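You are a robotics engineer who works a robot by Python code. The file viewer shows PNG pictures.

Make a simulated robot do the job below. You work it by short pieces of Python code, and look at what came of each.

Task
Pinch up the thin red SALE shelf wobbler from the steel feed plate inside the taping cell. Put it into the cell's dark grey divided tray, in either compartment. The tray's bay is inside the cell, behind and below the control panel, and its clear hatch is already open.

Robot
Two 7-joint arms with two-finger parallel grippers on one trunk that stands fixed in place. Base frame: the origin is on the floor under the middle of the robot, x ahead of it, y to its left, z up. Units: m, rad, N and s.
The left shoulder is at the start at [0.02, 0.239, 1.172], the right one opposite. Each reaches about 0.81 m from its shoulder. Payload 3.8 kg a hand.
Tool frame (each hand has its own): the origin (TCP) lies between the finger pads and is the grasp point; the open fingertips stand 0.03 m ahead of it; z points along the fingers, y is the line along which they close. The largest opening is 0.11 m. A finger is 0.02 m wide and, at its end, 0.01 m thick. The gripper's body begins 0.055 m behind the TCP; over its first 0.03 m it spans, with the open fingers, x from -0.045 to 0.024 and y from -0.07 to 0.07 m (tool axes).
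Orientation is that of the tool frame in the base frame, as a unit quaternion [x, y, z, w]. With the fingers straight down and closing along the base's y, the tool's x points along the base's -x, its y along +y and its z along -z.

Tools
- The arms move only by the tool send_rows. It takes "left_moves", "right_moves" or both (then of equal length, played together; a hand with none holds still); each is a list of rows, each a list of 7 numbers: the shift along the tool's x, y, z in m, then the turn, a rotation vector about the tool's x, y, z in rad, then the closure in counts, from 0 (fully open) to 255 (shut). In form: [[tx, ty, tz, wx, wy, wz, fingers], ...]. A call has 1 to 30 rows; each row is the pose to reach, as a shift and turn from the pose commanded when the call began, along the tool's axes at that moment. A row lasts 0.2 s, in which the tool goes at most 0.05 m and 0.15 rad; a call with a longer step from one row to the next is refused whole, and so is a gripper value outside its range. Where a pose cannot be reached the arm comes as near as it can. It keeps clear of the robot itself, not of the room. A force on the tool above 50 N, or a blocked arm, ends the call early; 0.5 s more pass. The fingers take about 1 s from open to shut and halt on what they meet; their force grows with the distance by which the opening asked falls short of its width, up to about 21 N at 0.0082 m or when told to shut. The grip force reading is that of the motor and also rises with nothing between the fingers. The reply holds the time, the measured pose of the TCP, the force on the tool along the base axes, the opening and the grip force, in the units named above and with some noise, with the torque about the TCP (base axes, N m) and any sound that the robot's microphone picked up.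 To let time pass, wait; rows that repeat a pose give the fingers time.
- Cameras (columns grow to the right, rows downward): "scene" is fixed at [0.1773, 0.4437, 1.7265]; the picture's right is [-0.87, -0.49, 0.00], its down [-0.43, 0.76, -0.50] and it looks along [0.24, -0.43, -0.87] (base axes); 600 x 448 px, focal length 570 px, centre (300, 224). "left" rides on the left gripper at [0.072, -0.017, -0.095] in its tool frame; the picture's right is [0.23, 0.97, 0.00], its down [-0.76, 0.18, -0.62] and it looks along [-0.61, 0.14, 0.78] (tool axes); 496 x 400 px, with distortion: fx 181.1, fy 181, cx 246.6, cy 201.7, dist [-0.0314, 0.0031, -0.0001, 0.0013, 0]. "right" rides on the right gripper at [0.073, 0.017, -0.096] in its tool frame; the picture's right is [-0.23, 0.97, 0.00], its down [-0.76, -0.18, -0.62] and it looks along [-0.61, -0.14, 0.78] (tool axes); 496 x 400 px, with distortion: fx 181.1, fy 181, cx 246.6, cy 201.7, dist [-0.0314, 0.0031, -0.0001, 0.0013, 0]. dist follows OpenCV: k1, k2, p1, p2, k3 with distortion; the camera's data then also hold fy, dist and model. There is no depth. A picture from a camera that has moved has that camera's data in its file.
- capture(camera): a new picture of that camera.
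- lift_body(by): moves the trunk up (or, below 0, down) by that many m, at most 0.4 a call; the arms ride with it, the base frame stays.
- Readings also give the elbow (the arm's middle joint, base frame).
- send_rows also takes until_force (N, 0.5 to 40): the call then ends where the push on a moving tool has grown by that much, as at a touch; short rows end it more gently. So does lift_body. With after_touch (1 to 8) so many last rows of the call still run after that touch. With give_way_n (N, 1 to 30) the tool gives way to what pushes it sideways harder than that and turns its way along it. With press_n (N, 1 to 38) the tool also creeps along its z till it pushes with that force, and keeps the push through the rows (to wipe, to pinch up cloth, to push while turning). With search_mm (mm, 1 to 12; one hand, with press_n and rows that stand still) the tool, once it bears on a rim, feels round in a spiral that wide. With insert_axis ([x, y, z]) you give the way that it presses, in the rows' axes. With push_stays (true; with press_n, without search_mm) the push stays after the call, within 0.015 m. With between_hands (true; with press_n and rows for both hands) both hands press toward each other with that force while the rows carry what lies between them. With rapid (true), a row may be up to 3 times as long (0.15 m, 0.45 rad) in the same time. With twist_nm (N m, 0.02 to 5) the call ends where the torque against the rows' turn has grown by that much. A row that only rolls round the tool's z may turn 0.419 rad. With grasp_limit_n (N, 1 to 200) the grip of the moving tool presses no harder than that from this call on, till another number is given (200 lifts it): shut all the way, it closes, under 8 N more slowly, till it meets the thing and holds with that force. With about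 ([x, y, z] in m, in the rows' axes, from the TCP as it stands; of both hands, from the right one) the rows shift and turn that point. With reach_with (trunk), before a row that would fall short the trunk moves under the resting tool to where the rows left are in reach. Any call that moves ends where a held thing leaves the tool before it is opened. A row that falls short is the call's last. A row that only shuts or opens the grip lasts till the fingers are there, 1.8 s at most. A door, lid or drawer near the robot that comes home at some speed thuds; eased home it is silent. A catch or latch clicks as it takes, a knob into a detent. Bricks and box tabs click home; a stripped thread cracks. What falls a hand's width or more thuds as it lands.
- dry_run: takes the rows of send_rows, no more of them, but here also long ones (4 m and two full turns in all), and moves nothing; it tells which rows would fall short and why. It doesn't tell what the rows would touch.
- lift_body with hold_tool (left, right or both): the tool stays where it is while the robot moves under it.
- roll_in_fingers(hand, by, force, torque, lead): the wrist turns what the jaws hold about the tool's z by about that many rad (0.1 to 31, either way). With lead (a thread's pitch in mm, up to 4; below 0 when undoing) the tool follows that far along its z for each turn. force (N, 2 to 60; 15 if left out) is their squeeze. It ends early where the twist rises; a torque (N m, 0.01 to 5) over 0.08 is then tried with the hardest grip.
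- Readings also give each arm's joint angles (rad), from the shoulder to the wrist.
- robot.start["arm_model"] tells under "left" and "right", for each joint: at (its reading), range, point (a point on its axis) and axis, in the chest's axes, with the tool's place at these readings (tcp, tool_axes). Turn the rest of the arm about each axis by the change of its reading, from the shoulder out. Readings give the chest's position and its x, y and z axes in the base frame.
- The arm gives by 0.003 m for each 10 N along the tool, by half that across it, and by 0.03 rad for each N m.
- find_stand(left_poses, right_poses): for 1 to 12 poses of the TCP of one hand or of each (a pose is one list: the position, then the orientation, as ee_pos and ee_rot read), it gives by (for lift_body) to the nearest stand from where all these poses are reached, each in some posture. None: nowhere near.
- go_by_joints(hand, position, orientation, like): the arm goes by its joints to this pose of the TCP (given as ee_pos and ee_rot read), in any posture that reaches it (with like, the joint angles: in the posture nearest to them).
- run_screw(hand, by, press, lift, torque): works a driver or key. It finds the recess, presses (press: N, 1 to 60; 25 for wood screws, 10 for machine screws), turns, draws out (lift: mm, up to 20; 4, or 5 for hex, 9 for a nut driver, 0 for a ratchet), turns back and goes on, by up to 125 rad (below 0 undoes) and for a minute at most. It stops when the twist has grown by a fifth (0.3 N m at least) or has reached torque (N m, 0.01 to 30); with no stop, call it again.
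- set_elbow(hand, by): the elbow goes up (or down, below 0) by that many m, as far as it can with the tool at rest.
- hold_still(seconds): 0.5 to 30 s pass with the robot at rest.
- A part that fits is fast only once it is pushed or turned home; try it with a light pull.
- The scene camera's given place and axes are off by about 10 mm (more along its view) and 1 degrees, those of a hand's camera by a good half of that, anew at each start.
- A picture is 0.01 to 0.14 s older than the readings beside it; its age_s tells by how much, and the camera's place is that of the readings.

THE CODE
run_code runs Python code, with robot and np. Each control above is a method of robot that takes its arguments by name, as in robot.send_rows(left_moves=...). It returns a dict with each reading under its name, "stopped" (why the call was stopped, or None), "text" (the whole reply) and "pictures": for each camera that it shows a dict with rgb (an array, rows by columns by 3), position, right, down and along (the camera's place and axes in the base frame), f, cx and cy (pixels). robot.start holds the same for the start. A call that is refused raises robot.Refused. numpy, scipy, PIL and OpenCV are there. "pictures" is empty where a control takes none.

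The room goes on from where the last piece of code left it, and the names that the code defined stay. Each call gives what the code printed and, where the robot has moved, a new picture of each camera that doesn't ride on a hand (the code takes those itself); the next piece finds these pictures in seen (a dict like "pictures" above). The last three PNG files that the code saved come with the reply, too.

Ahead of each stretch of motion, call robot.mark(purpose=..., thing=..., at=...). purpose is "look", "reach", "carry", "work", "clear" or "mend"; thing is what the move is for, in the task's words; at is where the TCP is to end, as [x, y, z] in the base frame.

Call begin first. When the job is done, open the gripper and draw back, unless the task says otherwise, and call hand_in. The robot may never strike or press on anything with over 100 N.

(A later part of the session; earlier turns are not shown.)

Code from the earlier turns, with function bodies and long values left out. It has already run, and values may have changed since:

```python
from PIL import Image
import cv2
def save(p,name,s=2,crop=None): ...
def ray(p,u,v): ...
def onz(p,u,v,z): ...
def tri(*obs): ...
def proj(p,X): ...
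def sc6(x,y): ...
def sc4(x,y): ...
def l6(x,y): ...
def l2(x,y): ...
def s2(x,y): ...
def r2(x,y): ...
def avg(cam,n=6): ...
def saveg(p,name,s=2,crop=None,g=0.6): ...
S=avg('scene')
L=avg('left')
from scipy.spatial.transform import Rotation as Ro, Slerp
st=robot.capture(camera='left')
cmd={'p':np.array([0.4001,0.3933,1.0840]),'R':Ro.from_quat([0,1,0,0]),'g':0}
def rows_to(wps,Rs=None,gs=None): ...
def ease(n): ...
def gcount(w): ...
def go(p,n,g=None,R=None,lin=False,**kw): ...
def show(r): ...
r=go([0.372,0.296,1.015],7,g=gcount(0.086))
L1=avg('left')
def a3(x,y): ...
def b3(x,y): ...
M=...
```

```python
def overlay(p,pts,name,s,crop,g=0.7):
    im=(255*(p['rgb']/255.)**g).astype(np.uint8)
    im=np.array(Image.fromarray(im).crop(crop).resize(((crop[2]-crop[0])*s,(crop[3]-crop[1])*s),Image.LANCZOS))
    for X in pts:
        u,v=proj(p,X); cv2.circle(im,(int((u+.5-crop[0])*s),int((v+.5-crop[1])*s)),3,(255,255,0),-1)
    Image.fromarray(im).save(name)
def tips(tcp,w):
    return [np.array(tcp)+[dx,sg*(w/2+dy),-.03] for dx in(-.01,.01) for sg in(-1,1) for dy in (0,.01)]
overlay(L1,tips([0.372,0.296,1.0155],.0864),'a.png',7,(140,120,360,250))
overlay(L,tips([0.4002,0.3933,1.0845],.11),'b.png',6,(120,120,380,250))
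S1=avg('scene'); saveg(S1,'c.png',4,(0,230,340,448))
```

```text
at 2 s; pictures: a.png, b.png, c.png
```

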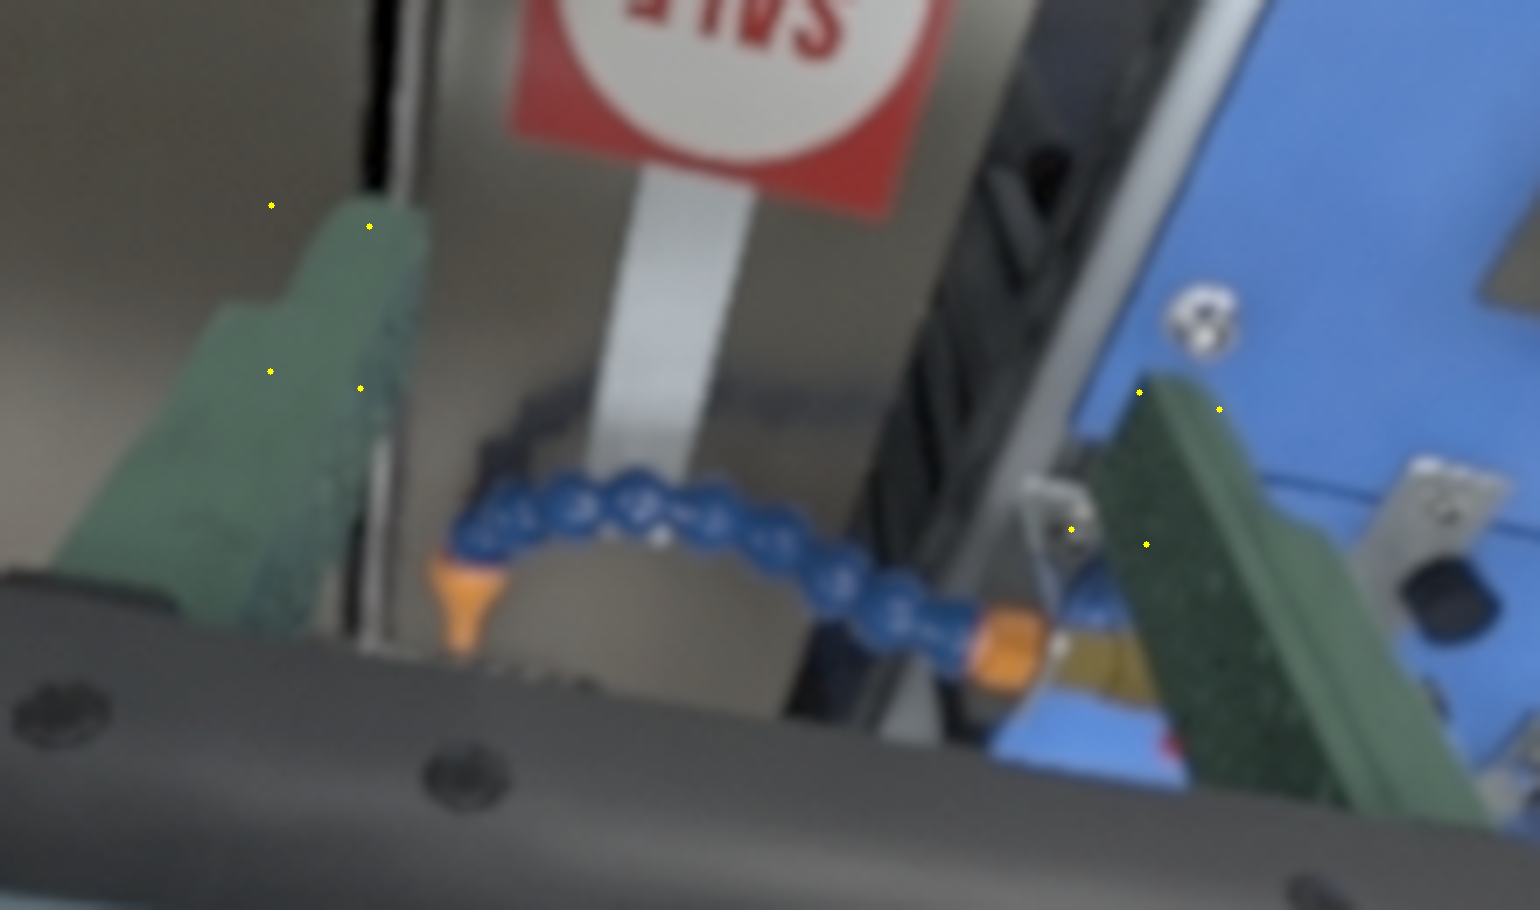

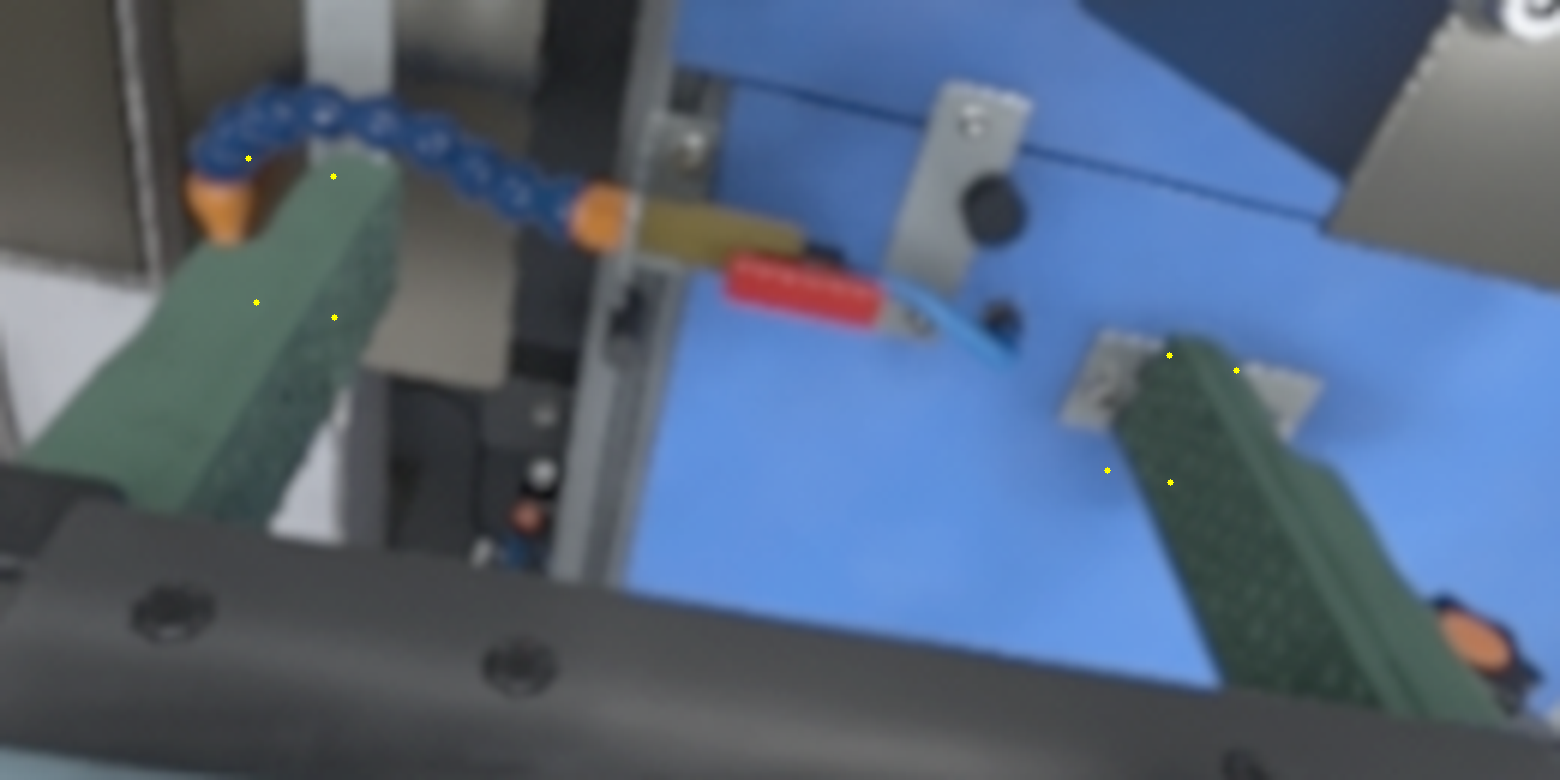

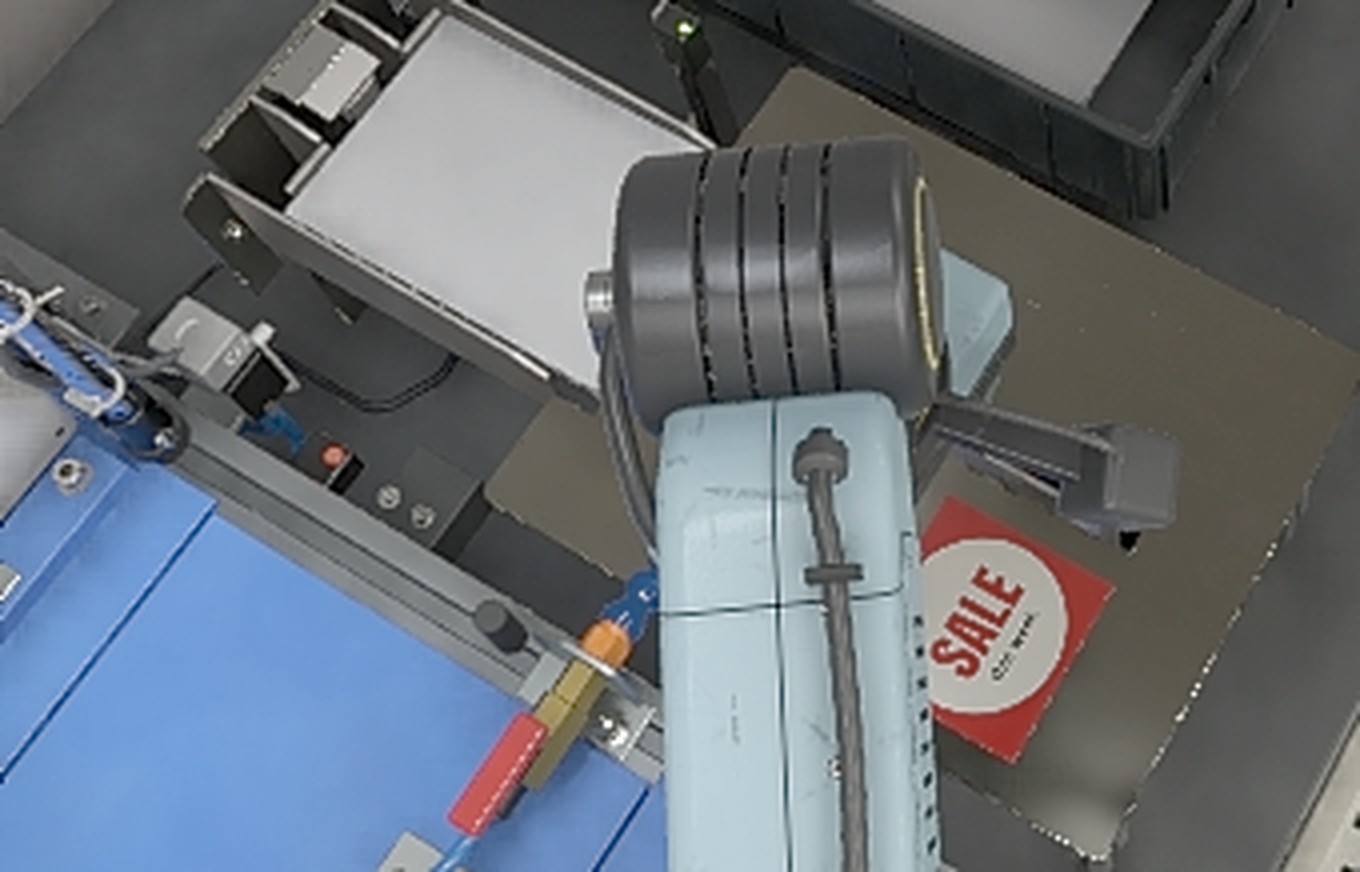

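```python
robot.mark(purpose='reach',thing='red SALE shelf wobbler',at=[0.402,0.287,0.922])
r=go([0.401,0.287,0.941],6,g=gcount(0.040))
L2=avg('left'); print(L2['position'])
saveg(L2,'a.png',4,(100,0,400,270),0.8)
```

```text
stopped: None
t: 3.4
left_ee_pos: [0.4001, 0.2881, 0.941]
left_ee_rot: [-0.001, 1.0, 0.0, 0.0]
left_contact_force: [0.1, 0.4, 0.2]
left_torque: [0.0, -0.01, 0.0]
left_gripper_width: 0.04
left_grasp_force: 0.0
left_joint angles: [1.107, 1.03, -1.127, 1.997, 1.374, -1.7, 0.904]
left_elbow: [0.1927, 0.4999, 1.0979]
left joints allow a turn about the tool's z of: [3.84, -2.094]
trunk travel left (down, up): [-0.269, 0.301]
chest position: [0.0002, 0.0011, 1.1722]
chest axes: [[1.0, 0.0, 0.0], [0.0, 1.0, -0.0001], [0.0, 0.0001, 1.0]]
[0.3286 0.2702 1.0369]
at 3 s; pictures: scene, a.png
```

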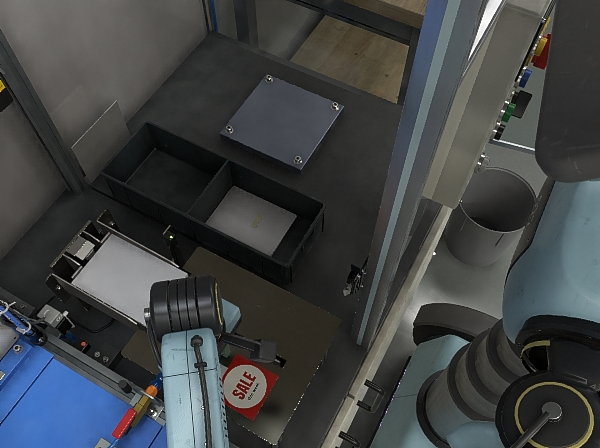

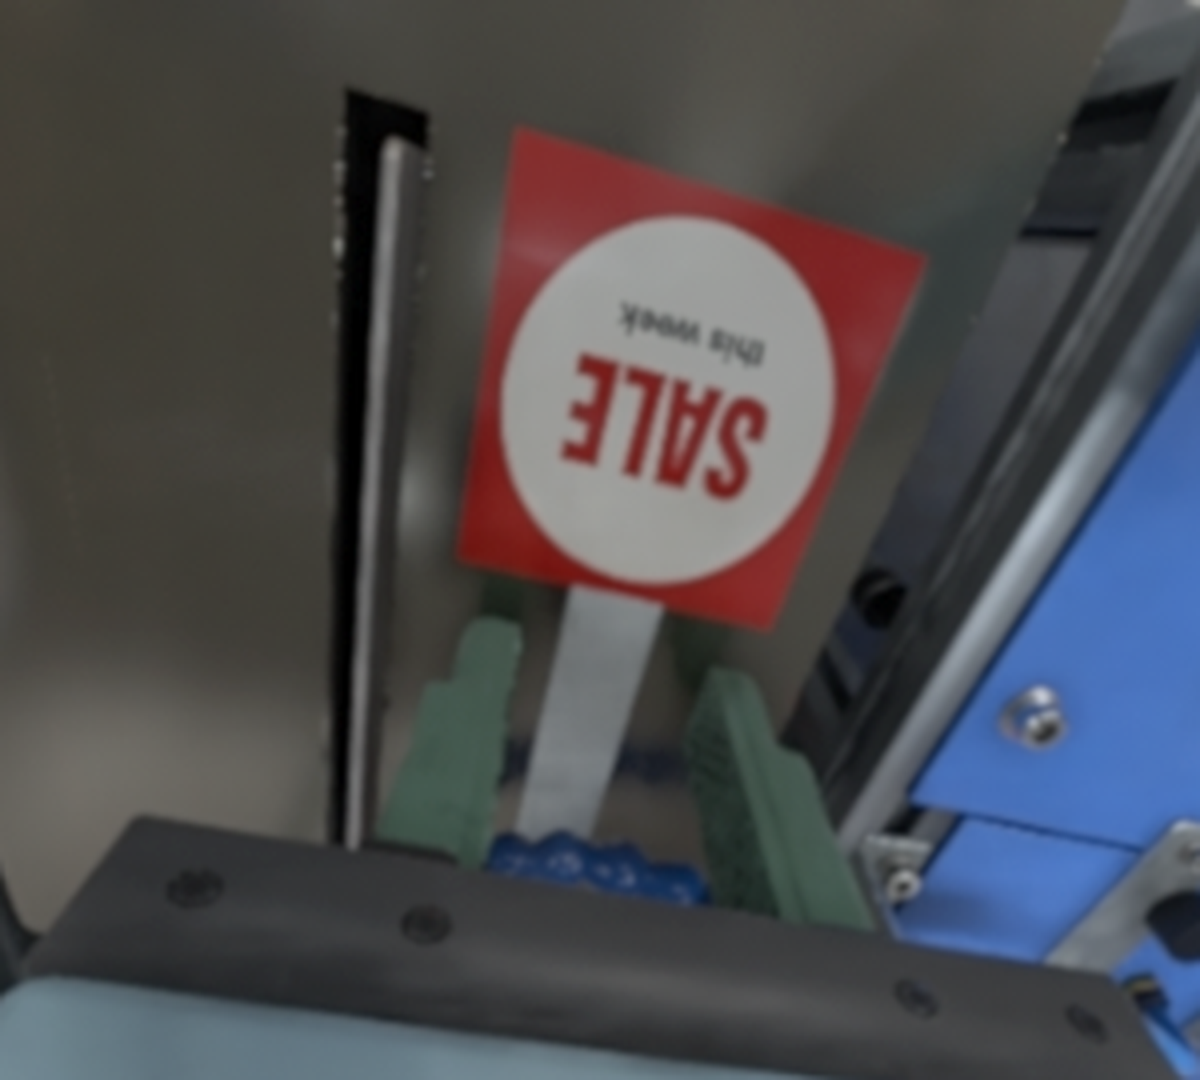

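```python
def c4(x,y): return (L2,100+x/4-.5,y/4-.5)
C={'w1':(458,561),'w2':(516,124),'w3':(931,257),'w4':(770,631),'neck1':(570,584),'neck2':(665,604),'railend':(394,143)}
for k,c in C.items(): print(k,tri(a3(*M[k][0]),b3(*M[k][1]),c4(*c)))
for z in [.915,.911,.907,.903]:
    a=onz(*c4(521,626),z);b=onz(*c4(712,668),z);c=onz(*c4(686,735),z); print(z,a,b,c,b[1]-a[1],(a[1]+b[1])/2)
for dz in [.004,0,-.004,-.008]:
    a=onz(L1,140+425/7-.5,120+212/7-.5,.9855+dz);b=onz(L1,140+1145/7-.5,120+372/7-.5,.9855+dz);print(dz,a,b,b[1]-a[1])
```

```text
w1 (array([0.385 , 0.2563, 0.8914]), [0.0003, 0.0003, 0.0001])
w2 (array([0.317 , 0.2565, 0.8926]), [0.0011, 0.0008, 0.0002])
w3 (array([0.3166, 0.3258, 0.8875]), [0.001, 0.0007, 0.0004])
w4 (array([0.3868, 0.3257, 0.8872]), [0.0003, 0.0008, 0.0006])
neck1 (array([0.3864, 0.2797, 0.8879]), [0.0001, 0.0006, 0.0005])
neck2 (array([0.3859, 0.3008, 0.888 ]), [0.0, 0.0005, 0.0005])
railend (array([0.3233, 0.24  , 0.9005]), [0.0008, 0.0009, 0.0007])
0.915 [0.385  0.2711 0.915 ] [0.3851 0.3073 0.915 ] [0.4004 0.3071 0.915 ] 0.03614159105702708 0.2891952930554419
0.911 [0.3869 0.2712 0.911 ] [0.387  0.3085 0.911 ] [0.4027 0.3084 0.911 ] 0.03732753333945621 0.289818600456769
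0.907 [0.3888 0.2712 0.907 ] [0.3888 0.3097 0.907 ] [0.4051 0.3096 0.907 ] 0.03851347562188534 0.290441907858096
0.903 [0.3906 0.2712 0.903 ] [0.3907 0.3109 0.903 ] [0.4074 0.3108 0.903 ] 0.03969941790431447 0.2910652152594231
0.004 [0.3572 0.259  0.9895] [0.3575 0.3368 0.9895] 0.07776136310992698
0 [0.3591 0.2584 0.9855] [0.3594 0.3387 0.9855] 0.08032986395583702
-0.004 [0.361  0.2577 0.9815] [0.3613 0.3406 0.9815] 0.08289836480174706
-0.008 [0.3629 0.2571 0.9775] [0.3632 0.3425 0.9775] 0.08546686564765715
at 3 s; pictures: none, as the robot has not moved
```

```python
wps=[[.4035,.2872,.937],[.405,.2873,.933]]+[[.405,.2873,z] for z in np.arange(.930,.911,-.002)]
g=gcount(0.034)
r=robot.send_rows(left_moves=rows_to(wps,gs=[g]*len(wps)),until_force=2.5)
cmd['g']=g; show(r)
L3=avg('left'); saveg(L3,'a.png',4,(100,0,400,270),0.8)
```

```text
stopped: stopped in row 5 (left hand): the force on the tool changed by as much as was asked; the commanded pose now lies on the row's line, as far along as the tool got
t: 5.0
left_ee_pos: [0.4057, 0.2881, 0.9294]
left_ee_rot: [-0.001, 1.0, 0.0, 0.0]
left_contact_force: [-0.1, 0.1, 1.4]
left_torque: [0.03, 0.0, 0.0]
left_gripper_width: 0.034
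left_grasp_force: 0.4
left_joint angles: [1.089, 1.019, -1.136, 1.972, 1.351, -1.679, 0.888]
left_elbow: [0.1958, 0.5003, 1.0951]
left joints allow a turn about the tool's z of: [3.84, -2.094]
trunk travel left (down, up): [-0.268, 0.302]
chest position: [0.0002, 0.001, 1.1722]
chest axes: [[1.0, 0.0, 0.0], [0.0, 1.0, 0.0], [0.0, 0.0, 1.0]]
stopped in row 5 (left hand): the force on the tool changed by as much as was asked; the commanded pose now lies on the row's line, as far along as the tool got
at 5 s; pictures: scene, a.png
```

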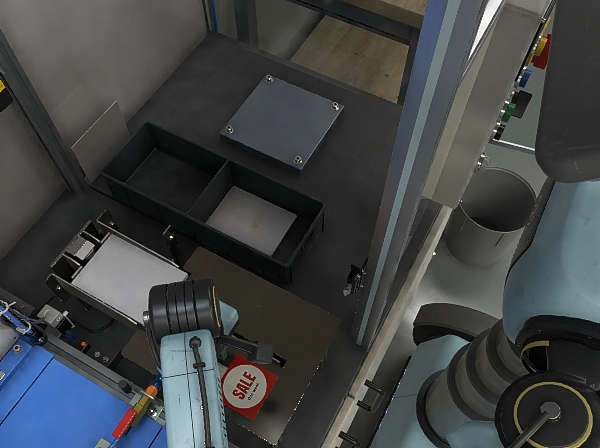

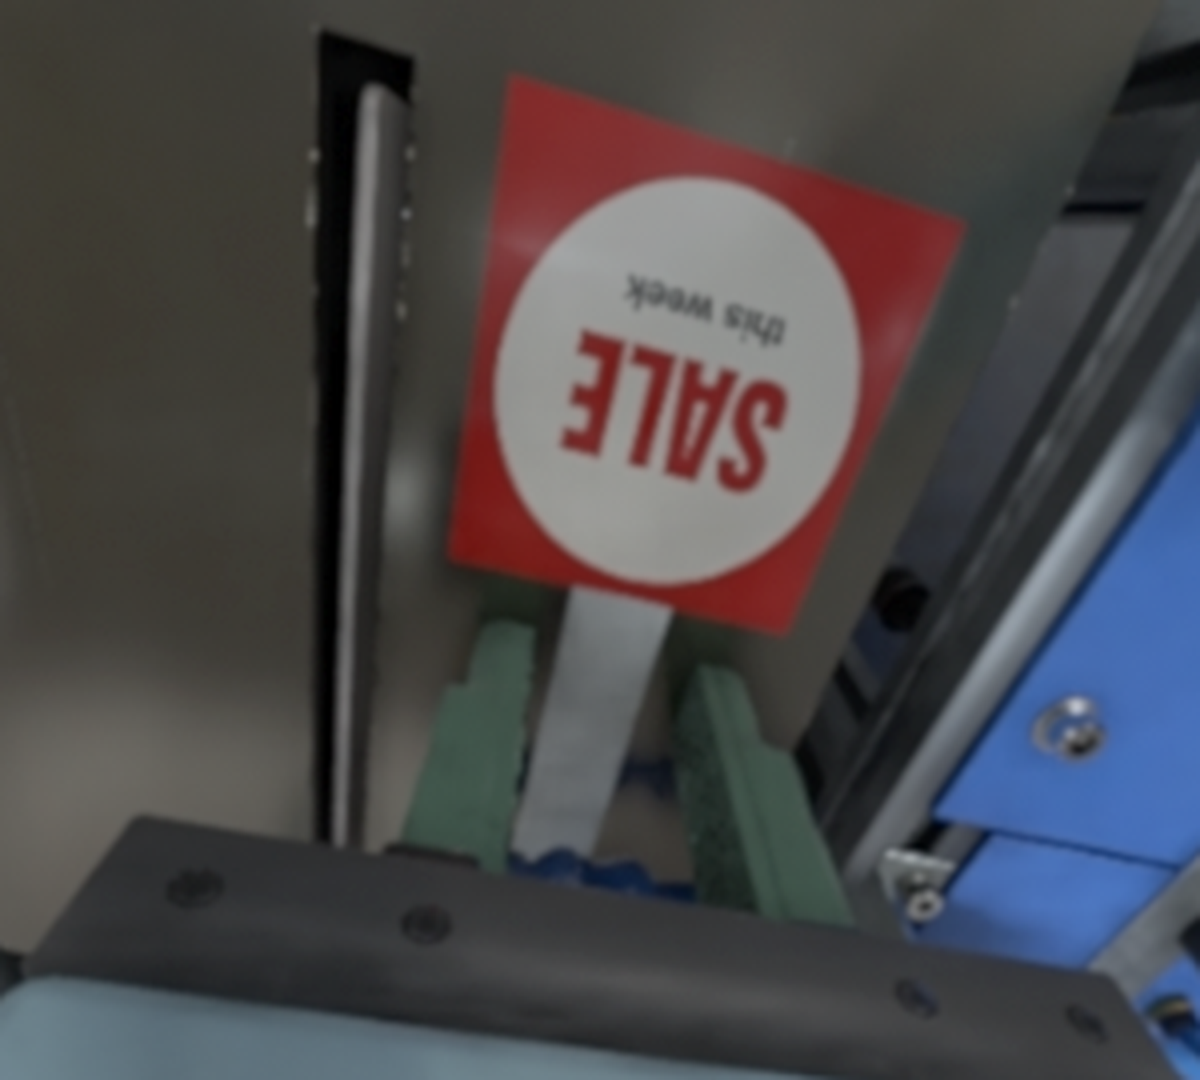

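```python
cmd['p']=np.array([.405,.2873,.929])
r=robot.send_rows(left_moves=[[0,0,0,0,0,0,cmd['g']]]*2+[[0,0,0,0,0,0,255]]*3,press_n=3.5,grasp_limit_n=5)
cmd['g']=255; show(r)
L4=avg('left'); saveg(L4,'a.png',4,(100,0,400,270),0.8)
```

```text
stopped: None
t: 7.1
left_ee_pos: [0.4055, 0.2879, 0.9294]
left_ee_rot: [-0.001, 1.0, 0.0, 0.0]
left_contact_force: [0.4, -0.4, 2.5]
left_mean force: [-0.01, 0.32, 2.94]
left_torque: [0.01, 0.05, -0.01]
left_gripper_width: 0.02
left_grasp_force: 6.1
left_joint angles: [1.089, 1.019, -1.136, 1.972, 1.349, -1.679, 0.89]
left_elbow: [0.1958, 0.5003, 1.0951]
left joints allow a turn about the tool's z of: [3.84, -2.094]
trunk travel left (down, up): [-0.268, 0.302]
chest position: [0.0001, 0.0009, 1.1722]
chest axes: [[1.0, 0.0, 0.0001], [0.0, 1.0, 0.0001], [-0.0001, -0.0001, 1.0]]
at 7 s; pictures: scene, a.png
```

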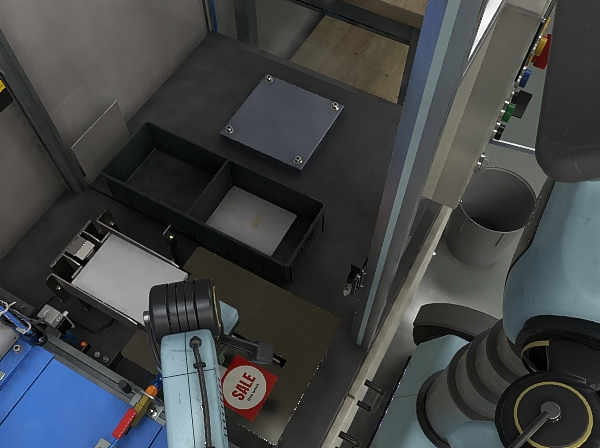

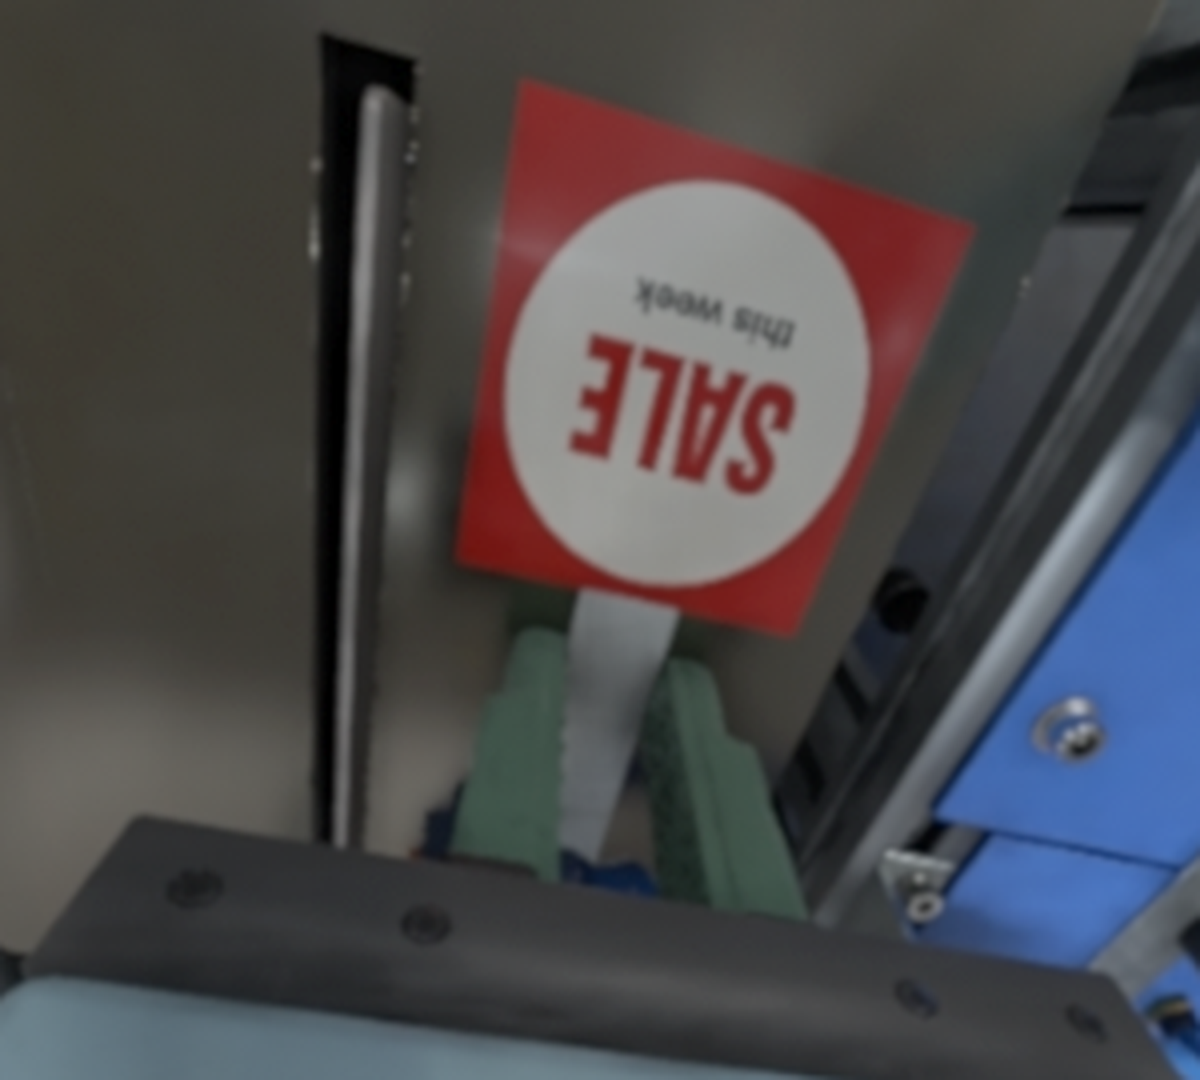

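```python
robot.mark(purpose='carry',thing='red SALE shelf wobbler',at=[0.522,0.005,0.81])
cmd['p']=np.array([.405,.2873,.9286])
wps=[[.405,.2873,.931],[.403,.2873,.934],[.395,.2873,.935],[.383,.2873,.935],[.371,.2873,.935],[.362,.2873,.937],[.358,.2873,.944],[.357,.286,.956],[.358,.280,.970],[.363,.268,.981],[.372,.251,.987],[.383,.233,.989],[.392,.219,.989],[.396,.213,.989]]
r=robot.send_rows(left_moves=rows_to(wps)); cmd['p']=np.array(wps[-1]); show(r)
L5=avg('left'); saveg(L5,'a.png',3,(0,0,496,400),0.7)
```

```text
stopped: None
t: 10.3
left_ee_pos: [0.3957, 0.2123, 0.988]
left_ee_rot: [-0.001, 1.0, 0.001, 0.0]
left_contact_force: [0.1, -0.6, 0.1]
left_torque: [-0.04, -0.03, 0.01]
left_gripper_width: 0.02
left_grasp_force: 6.4
left_joint angles: [1.274, 0.85, -1.18, 2.033, 1.468, -1.805, 1.136]
left_elbow: [0.2464, 0.463, 1.1112]
left joints allow a turn about the tool's z of: [4.014, -1.92]
trunk travel left (down, up): [-0.268, 0.302]
chest position: [0.001, -0.0005, 1.1717]
chest axes: [[1.0, 0.0, 0.0], [0.0, 1.0, 0.0], [0.0, 0.0, 1.0]]
at 10 s; pictures: scene, a.png
```

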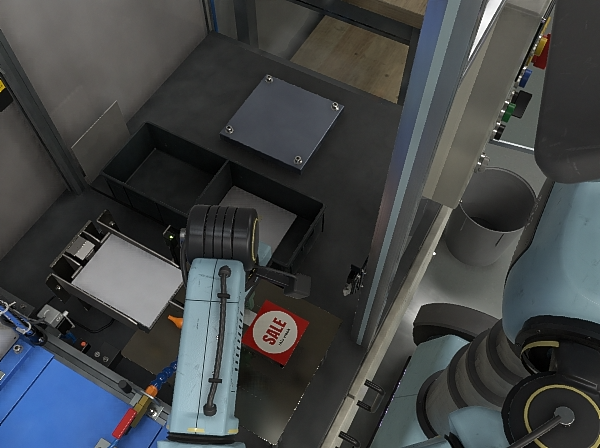

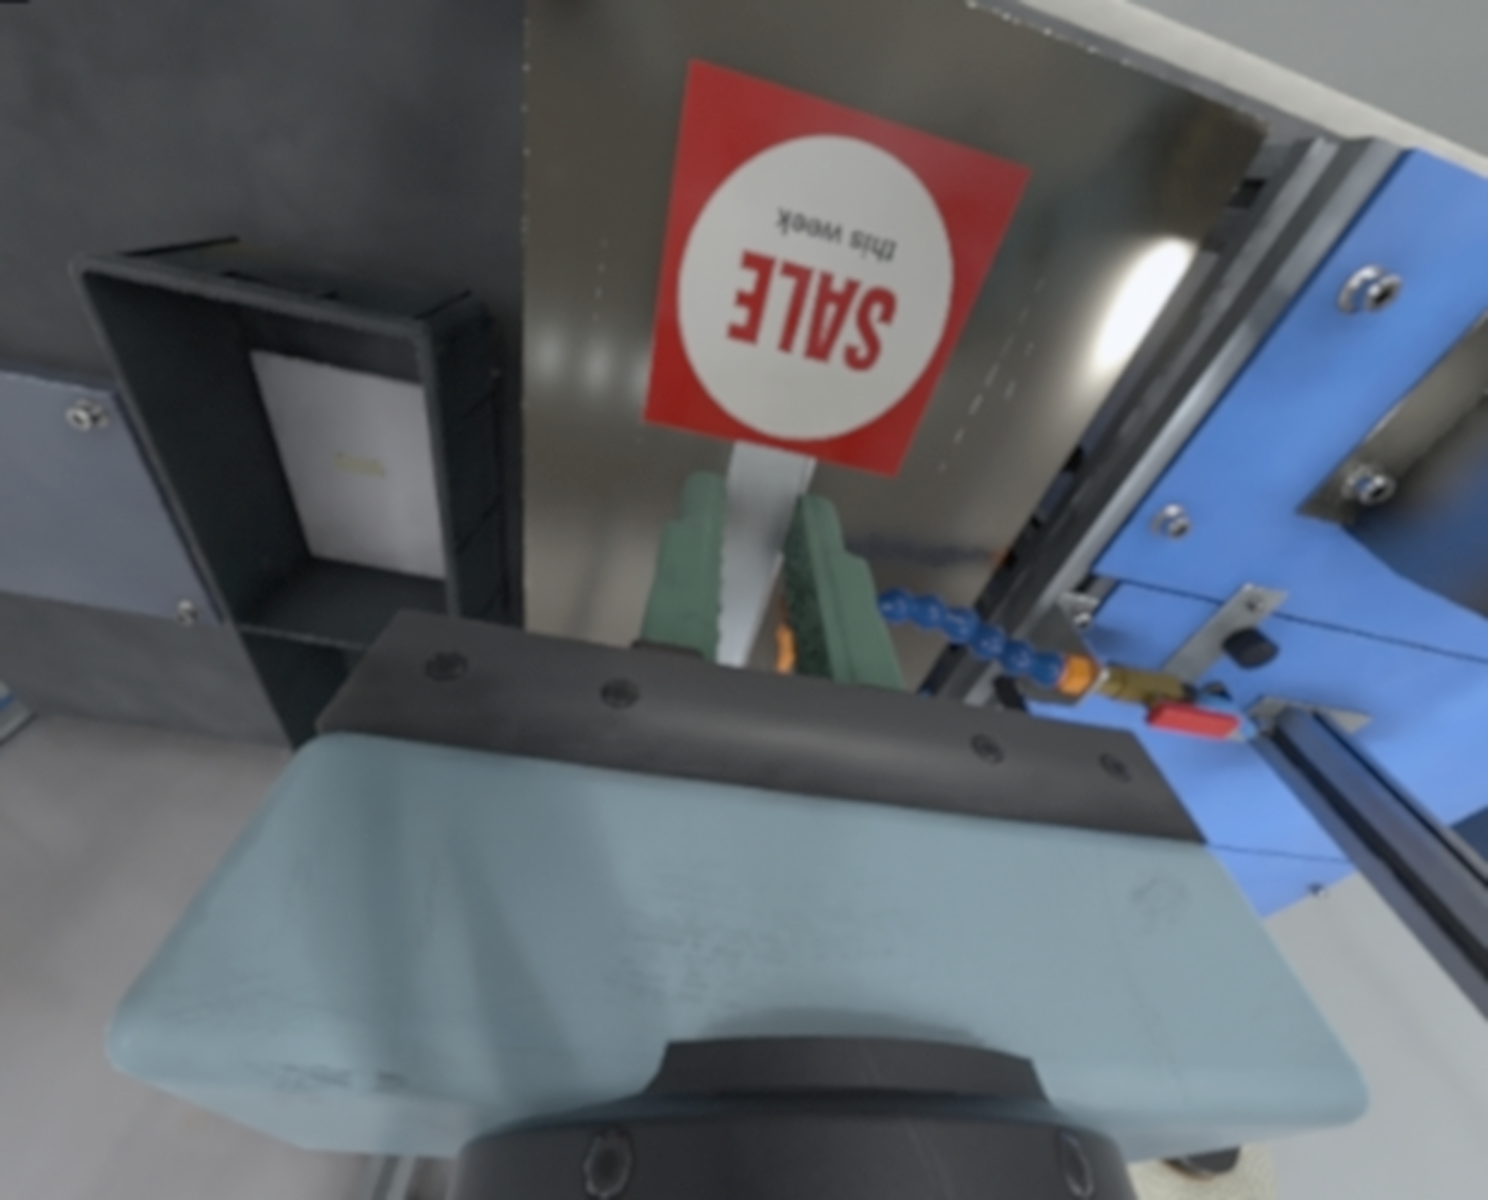

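```python
def e3(x,y): return (L5,x/3-.5,y/3-.5)
off=np.array([.002,-.004,.011])
E={'traynear':(421,327),'div_f':(236,627),'tape':(360,464),'paper':(250,350),'paper2':(311,555)}
for k,c in E.items(): 
    X,e=tri(a3(*M[k][0]),b3(*M[k][1]),e3(*c)); print(k,X+off,e)
print('far near corner',onz(*e3(78,264),.831)+off,'inner',onz(*e3(85,274),.831)+off,onz(*e3(415,337),.831)+off)
print('plate edge',onz(*e3(524,300),.889)+off)
am=robot.start['arm_model']['left']
def fk(q):
    R=np.eye(3);t=np.zeros(3);pts=[]
    for i in range(7):
        p=np.array(am['point'][i]);a=np.array(am['axis'][i]);a=a/np.linalg.norm(a)
        pts.append(R@p+t)
        Ri=Ro.from_rotvec(a*(q[i]-am['at'][i])).as_matrix()
        t=R@(p-Ri@p)+t;R=R@Ri
    c=np.array([0,0,1.172])
    return R@np.array(am['tcp'])+t+c,R@np.array(am['tool_axes']).T,np.array(pts)+c
def ik(q,p,Rd):
    q=np.array(q,float)
    for it in range(60):
        x,R,_=fk(q);e=np.r_[p-x,Ro.from_matrix(Rd@R.T).as_rotvec()]
        J=np.zeros((6,7))
        for i in range(7):
            d=q.copy();d[i]+=1e-5;x2,R2,_=fk(d);J[:,i]=np.r_[x2-x,Ro.from_matrix(R2@R.T).as_rotvec()]/1e-5
        q+=0.2*np.linalg.pinv(J)@e
    return q
q=np.array(r['left_joint angles'])
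for p in [[.45,.12,.985],[.515,.02,.95],[.522,.005,.88],[.522,.005,.805]]:
    q=ik(q,np.array(p),cmd['R'].as_matrix());print(p,q,fk(q)[2][3])
print(robot.dry_run(left_moves=rows_to([[.45,.12,.985],[.515,.02,.95],[.522,.005,.88],[.522,.005,.80]]))['text'])
```

```text
traynear [0.4066 0.0659 0.8328] [0.0011, 0.0013, 0.0007]
div_f [ 0.6214 -0.0772  0.8338] [0.0017, 0.0023, 0.0011]
tape [ 0.5226 -0.0148  0.7684] [0.0017, 0.0021, 0.0021]
paper [ 0.4619 -0.0665  0.7668] [0.0011, 0.0009, 0.0011]
paper2 [ 0.6067 -0.0659  0.7677] [0.0019, 0.0016, 0.0019]
far near corner [ 0.4085 -0.069   0.842 ] inner [ 0.4119 -0.0678  0.842 ] [0.4083 0.0667 0.842 ]
plate edge [0.3699 0.1313 0.9   ]
[0.45, 0.12, 0.985] [ 1.3291  0.5207 -1.2421  1.7367  1.3934 -1.8052  1.1605] [0.3073 0.3749 1.111 ]
[0.515, 0.02, 0.95] [ 1.3547  0.1495 -1.3175  1.2207  1.2925 -1.6994  1.0259] [0.3371 0.2585 1.1099]
[0.522, 0.005, 0.88] [ 1.2654  0.0761 -1.3759  1.0743  1.223  -1.5708  0.9683] [0.3304 0.2344 1.0801]
[0.522, 0.005, 0.805] [ 1.1642  0.0245 -1.4261  0.9249  1.1664 -1.4305  0.8993] [0.3184 0.2175 1.0482]
every row is in reach
at 10 s; pictures: scene
```

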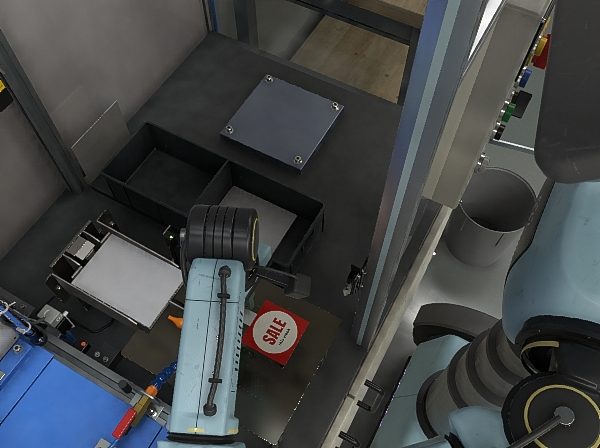

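```python
for z in [.85,.9,.95,1.0,1.05,1.1]: print(z,proj(S,[.256,.115,z])*2,onz(*s2(690,590),z),onz(*s2(730,540),z))
print('body corner',[onz(S1,1012/4,230+320/4,z) for z in (1.08,1.10,1.12)])
print('led',tri(a3(314,554),(S,60+445/4-.5,90+588/4-.5)))
saveg(avg('scene'),'a.png',6,(300,200,460,380))
```

```text
0.85 [715.2213 635.8157] [0.2931 0.0892 0.85  ] [0.2845 0.0321 0.85  ]
0.9 [720.9156 612.9582] [0.2865 0.1095 0.9   ] [0.2784 0.0556 0.9   ]
0.95 [727.202 587.724] [0.2799 0.1297 0.95  ] [0.2722 0.0791 0.95  ]
1.0 [734.1779 559.722 ] [0.2733 0.1499 1.    ] [0.2661 0.1025 1.    ]
1.05 [741.9633 528.4705] [0.2667 0.1701 1.05  ] [0.26  0.126 1.05 ]
1.1 [750.7078 493.369 ] [0.2601 0.1903 1.1   ] [0.2539 0.1495 1.1   ]
body corner [array([0.3492, 0.2541, 1.08  ]), array([0.3439, 0.26  , 1.1   ]), array([0.3386, 0.2659, 1.12  ])]
led (array([0.5837, 0.1506, 0.887 ]), [0.0066, 0.0066])
at 10 s; pictures: a.png
```

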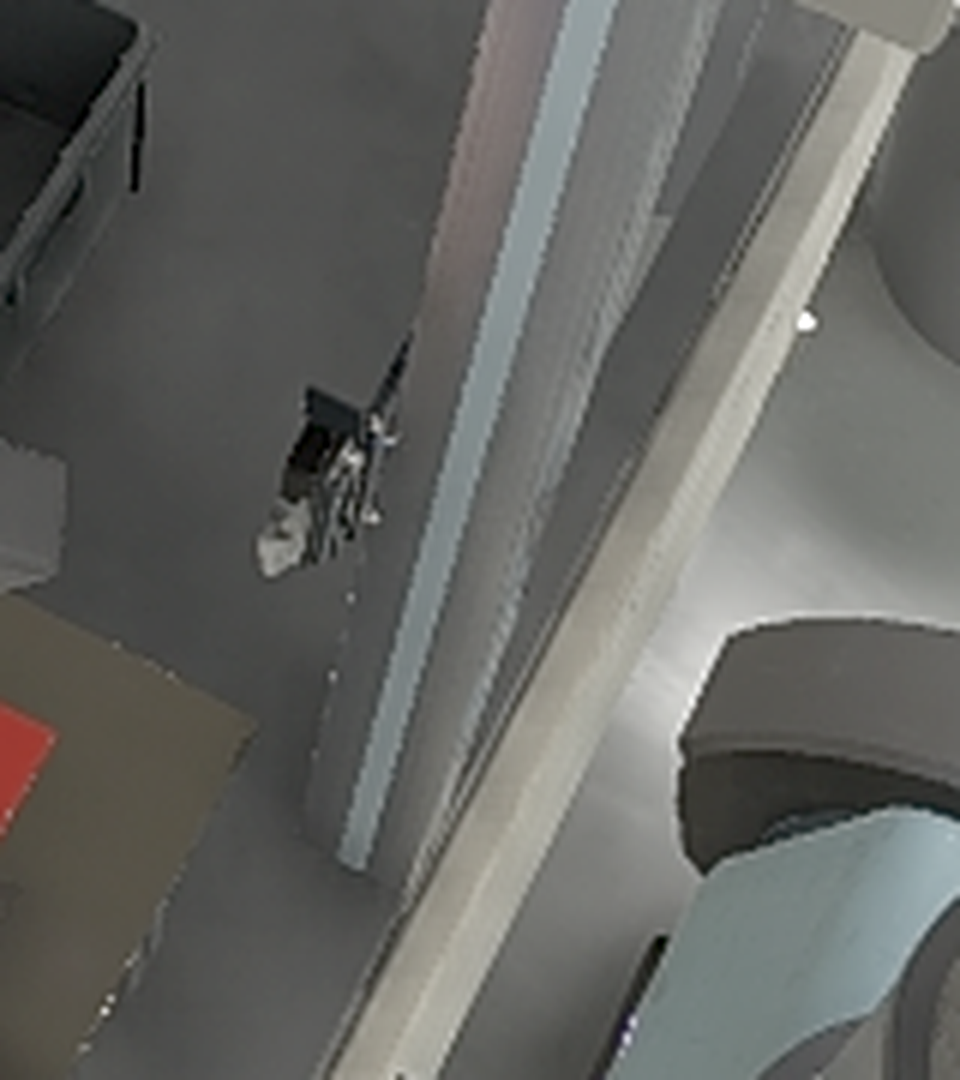

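```python
def bez(P_,n):
    P_=np.array(P_,float);out=[]
    for t in ease(n):
        Q=P_.copy()
        while len(Q)>1: Q=Q[:-1]*(1-t)+Q[1:]*t
        out.append(Q[0])
    return out
wps=bez([cmd['p'],[.47,.11,.992],[.528,.006,.99],[.528,.006,.895]],13)
print(np.array(wps))
robot.mark(purpose='carry',thing='red SALE shelf wobbler',at=[0.528,0.005,0.80])
r=robot.send_rows(left_moves=rows_to(wps)); cmd['p']=np.array(wps[-1]); show(r)
L6=avg('left'); saveg(L6,'a.png',3,(0,0,496,400),0.6)
S6=avg('scene'); saveg(S6,'b.png',2,None,0.7)
```

```text
[[0.3997 0.2078 0.9891]
 [0.4099 0.1933 0.9895]
 [0.425  0.1714 0.9897]
 [0.4432 0.1443 0.9893]
 [0.4625 0.1145 0.9872]
 [0.4812 0.0848 0.9824]
 [0.4976 0.058  0.9741]
 [0.5106 0.0362 0.9618]
 [0.5196 0.0207 0.9461]
 [0.5249 0.0114 0.9286]
 [0.5273 0.0072 0.9121]
 [0.528  0.0061 0.8997]
 [0.528  0.006  0.895 ]]
stopped: None
t: 13.3
left_ee_pos: [0.5296, 0.0065, 0.8952]
left_ee_rot: [-0.001, 1.0, 0.0, 0.0]
left_contact_force: [-0.1, -0.3, -0.3]
left_torque: [0.0, -0.01, -0.02]
left_gripper_width: 0.02
left_grasp_force: 7.0
left_joint angles: [1.318, 0.072, -1.412, 1.047, 1.283, -1.564, 0.958]
left_elbow: [0.3328, 0.2333, 1.0949]
left joints allow a turn about the tool's z of: [3.84, -2.094]
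trunk travel left (down, up): [-0.268, 0.302]
chest position: [-0.0002, 0.0002, 1.1719]
chest axes: [[1.0, 0.0, 0.0], [0.0, 1.0, 0.0], [0.0, 0.0, 1.0]]
at 13 s; pictures: scene, a.png, b.png
```

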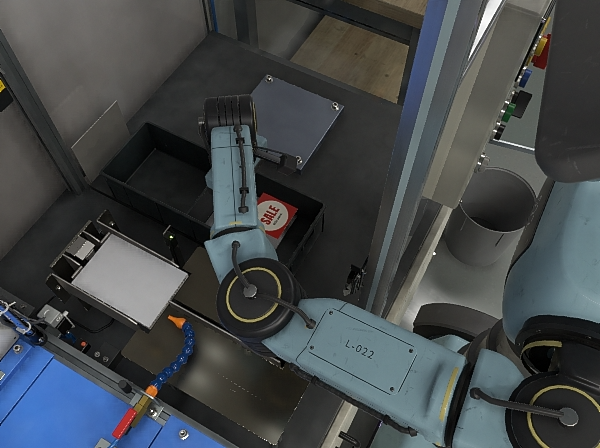

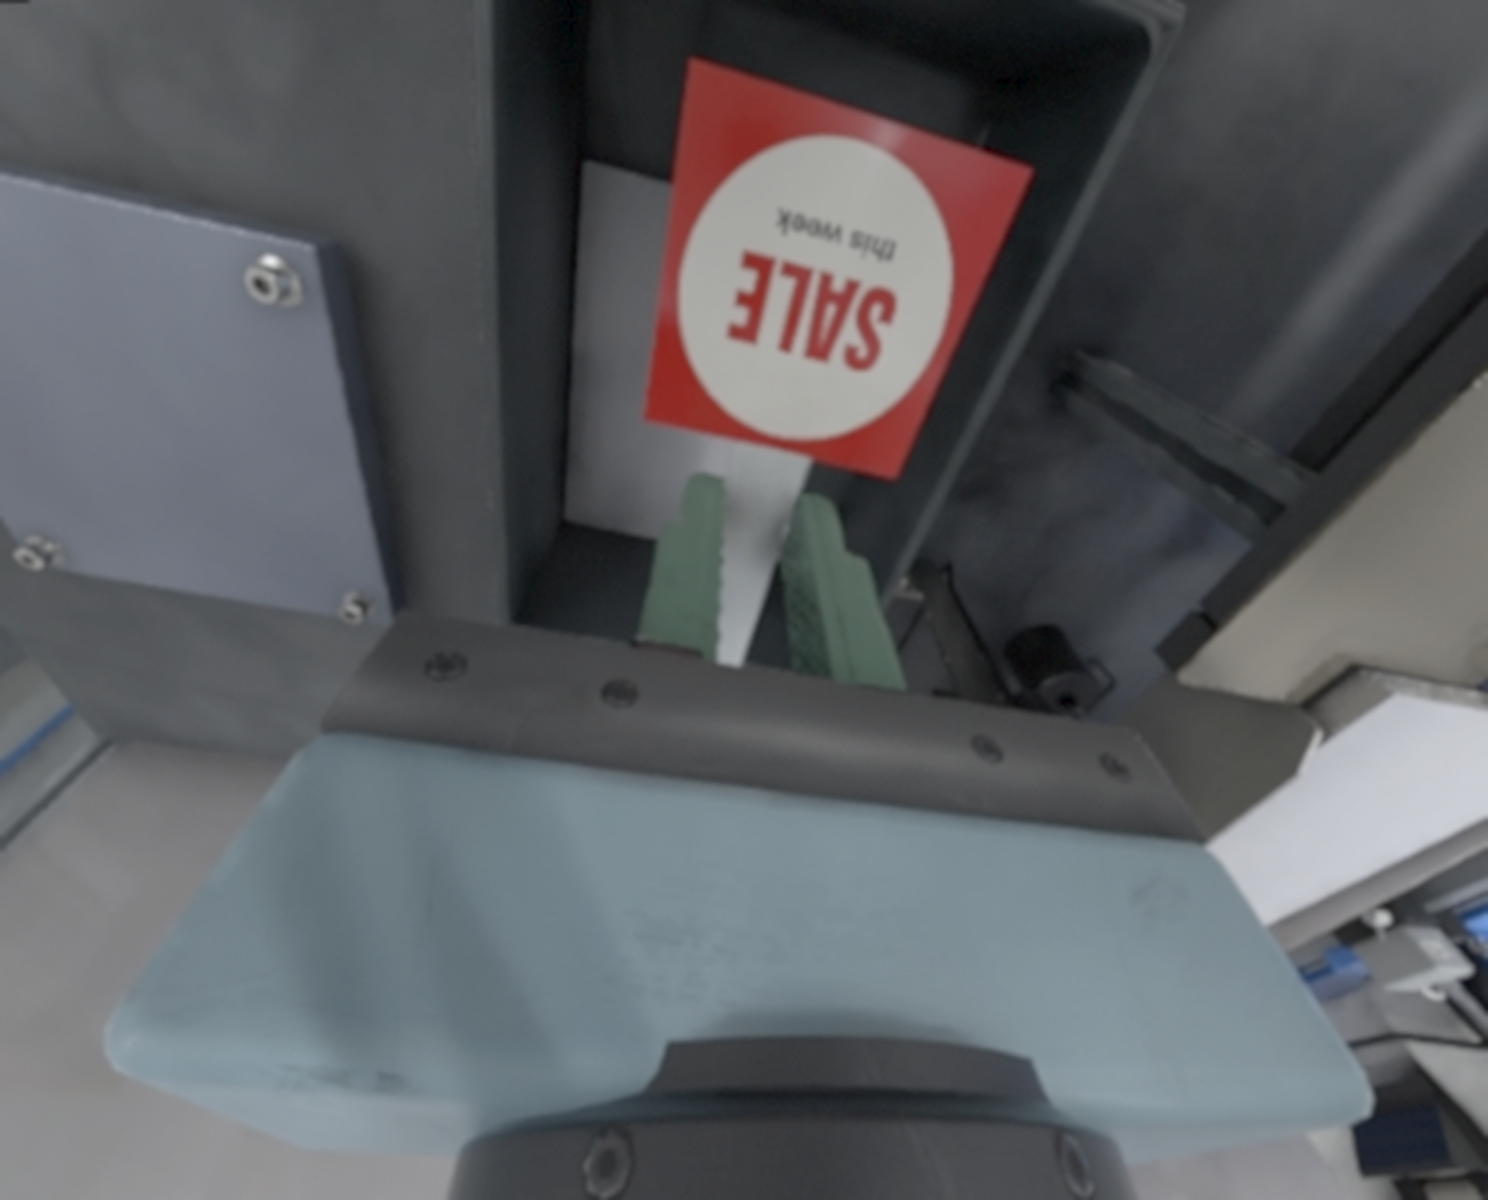

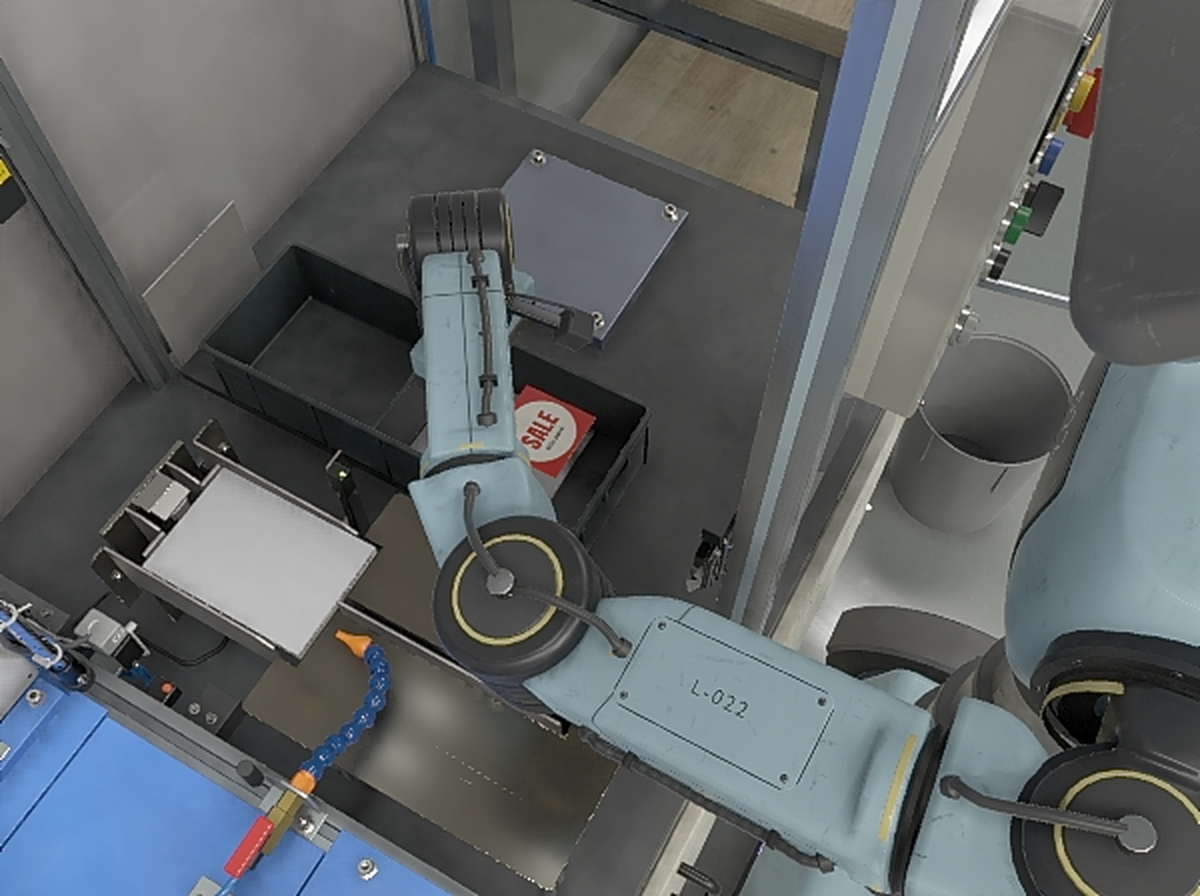

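```python
def f3(x,y): return (L6,x/3-.5,y/3-.5)
for k,c in {'paper':(584,160),'paper2':(565,520),'traynear':(1165,22)}.items():
    X,e=tri(b3(*M[k][1]),e3(*E[k]),f3(*c)); print(k,X+off,e)
print('bolt',tri(e3(85,415),f3(268,283))[0]+off)
print('rim',[onz(*f3(*c),.822)+off for c in [(492,100),(505,550),(1100,170),(900,560),(512,622)]])
print('wob',[onz(*f3(*c),.8652-.011)+off for c in [(690,57),(1035,168),(895,480),(644,418)]])
print('plate edge',onz(*f3(1180,680),.889)+off, 'arm edge',onz(*s2(700,605),1.15))
```

```text
paper [ 0.4642 -0.0699  0.7617] [0.0004, 0.0013, 0.0012]
paper2 [ 0.6115 -0.0702  0.7613] [0.0011, 0.0015, 0.0004]
traynear [0.4075 0.0673 0.8345] [0.0002, 0.002, 0.0022]
bolt [ 0.5301 -0.1921  0.7589]
rim [array([ 0.4567, -0.0748,  0.833 ]), array([ 0.5843, -0.0749,  0.833 ]), array([0.4356, 0.071 , 0.833 ]), array([0.555 , 0.0691, 0.833 ]), array([ 0.6198, -0.0734,  0.833 ])]
wob [array([ 0.4431, -0.0278,  0.8652]), array([0.4429, 0.0419, 0.8652]), array([0.5127, 0.0413, 0.8652]), array([ 0.5113, -0.0274,  0.8652])]
plate edge [0.5358 0.1276 0.9   ] arm edge [0.2448 0.2156 1.15  ]
at 13 s; pictures: none, as the robot has not moved
```

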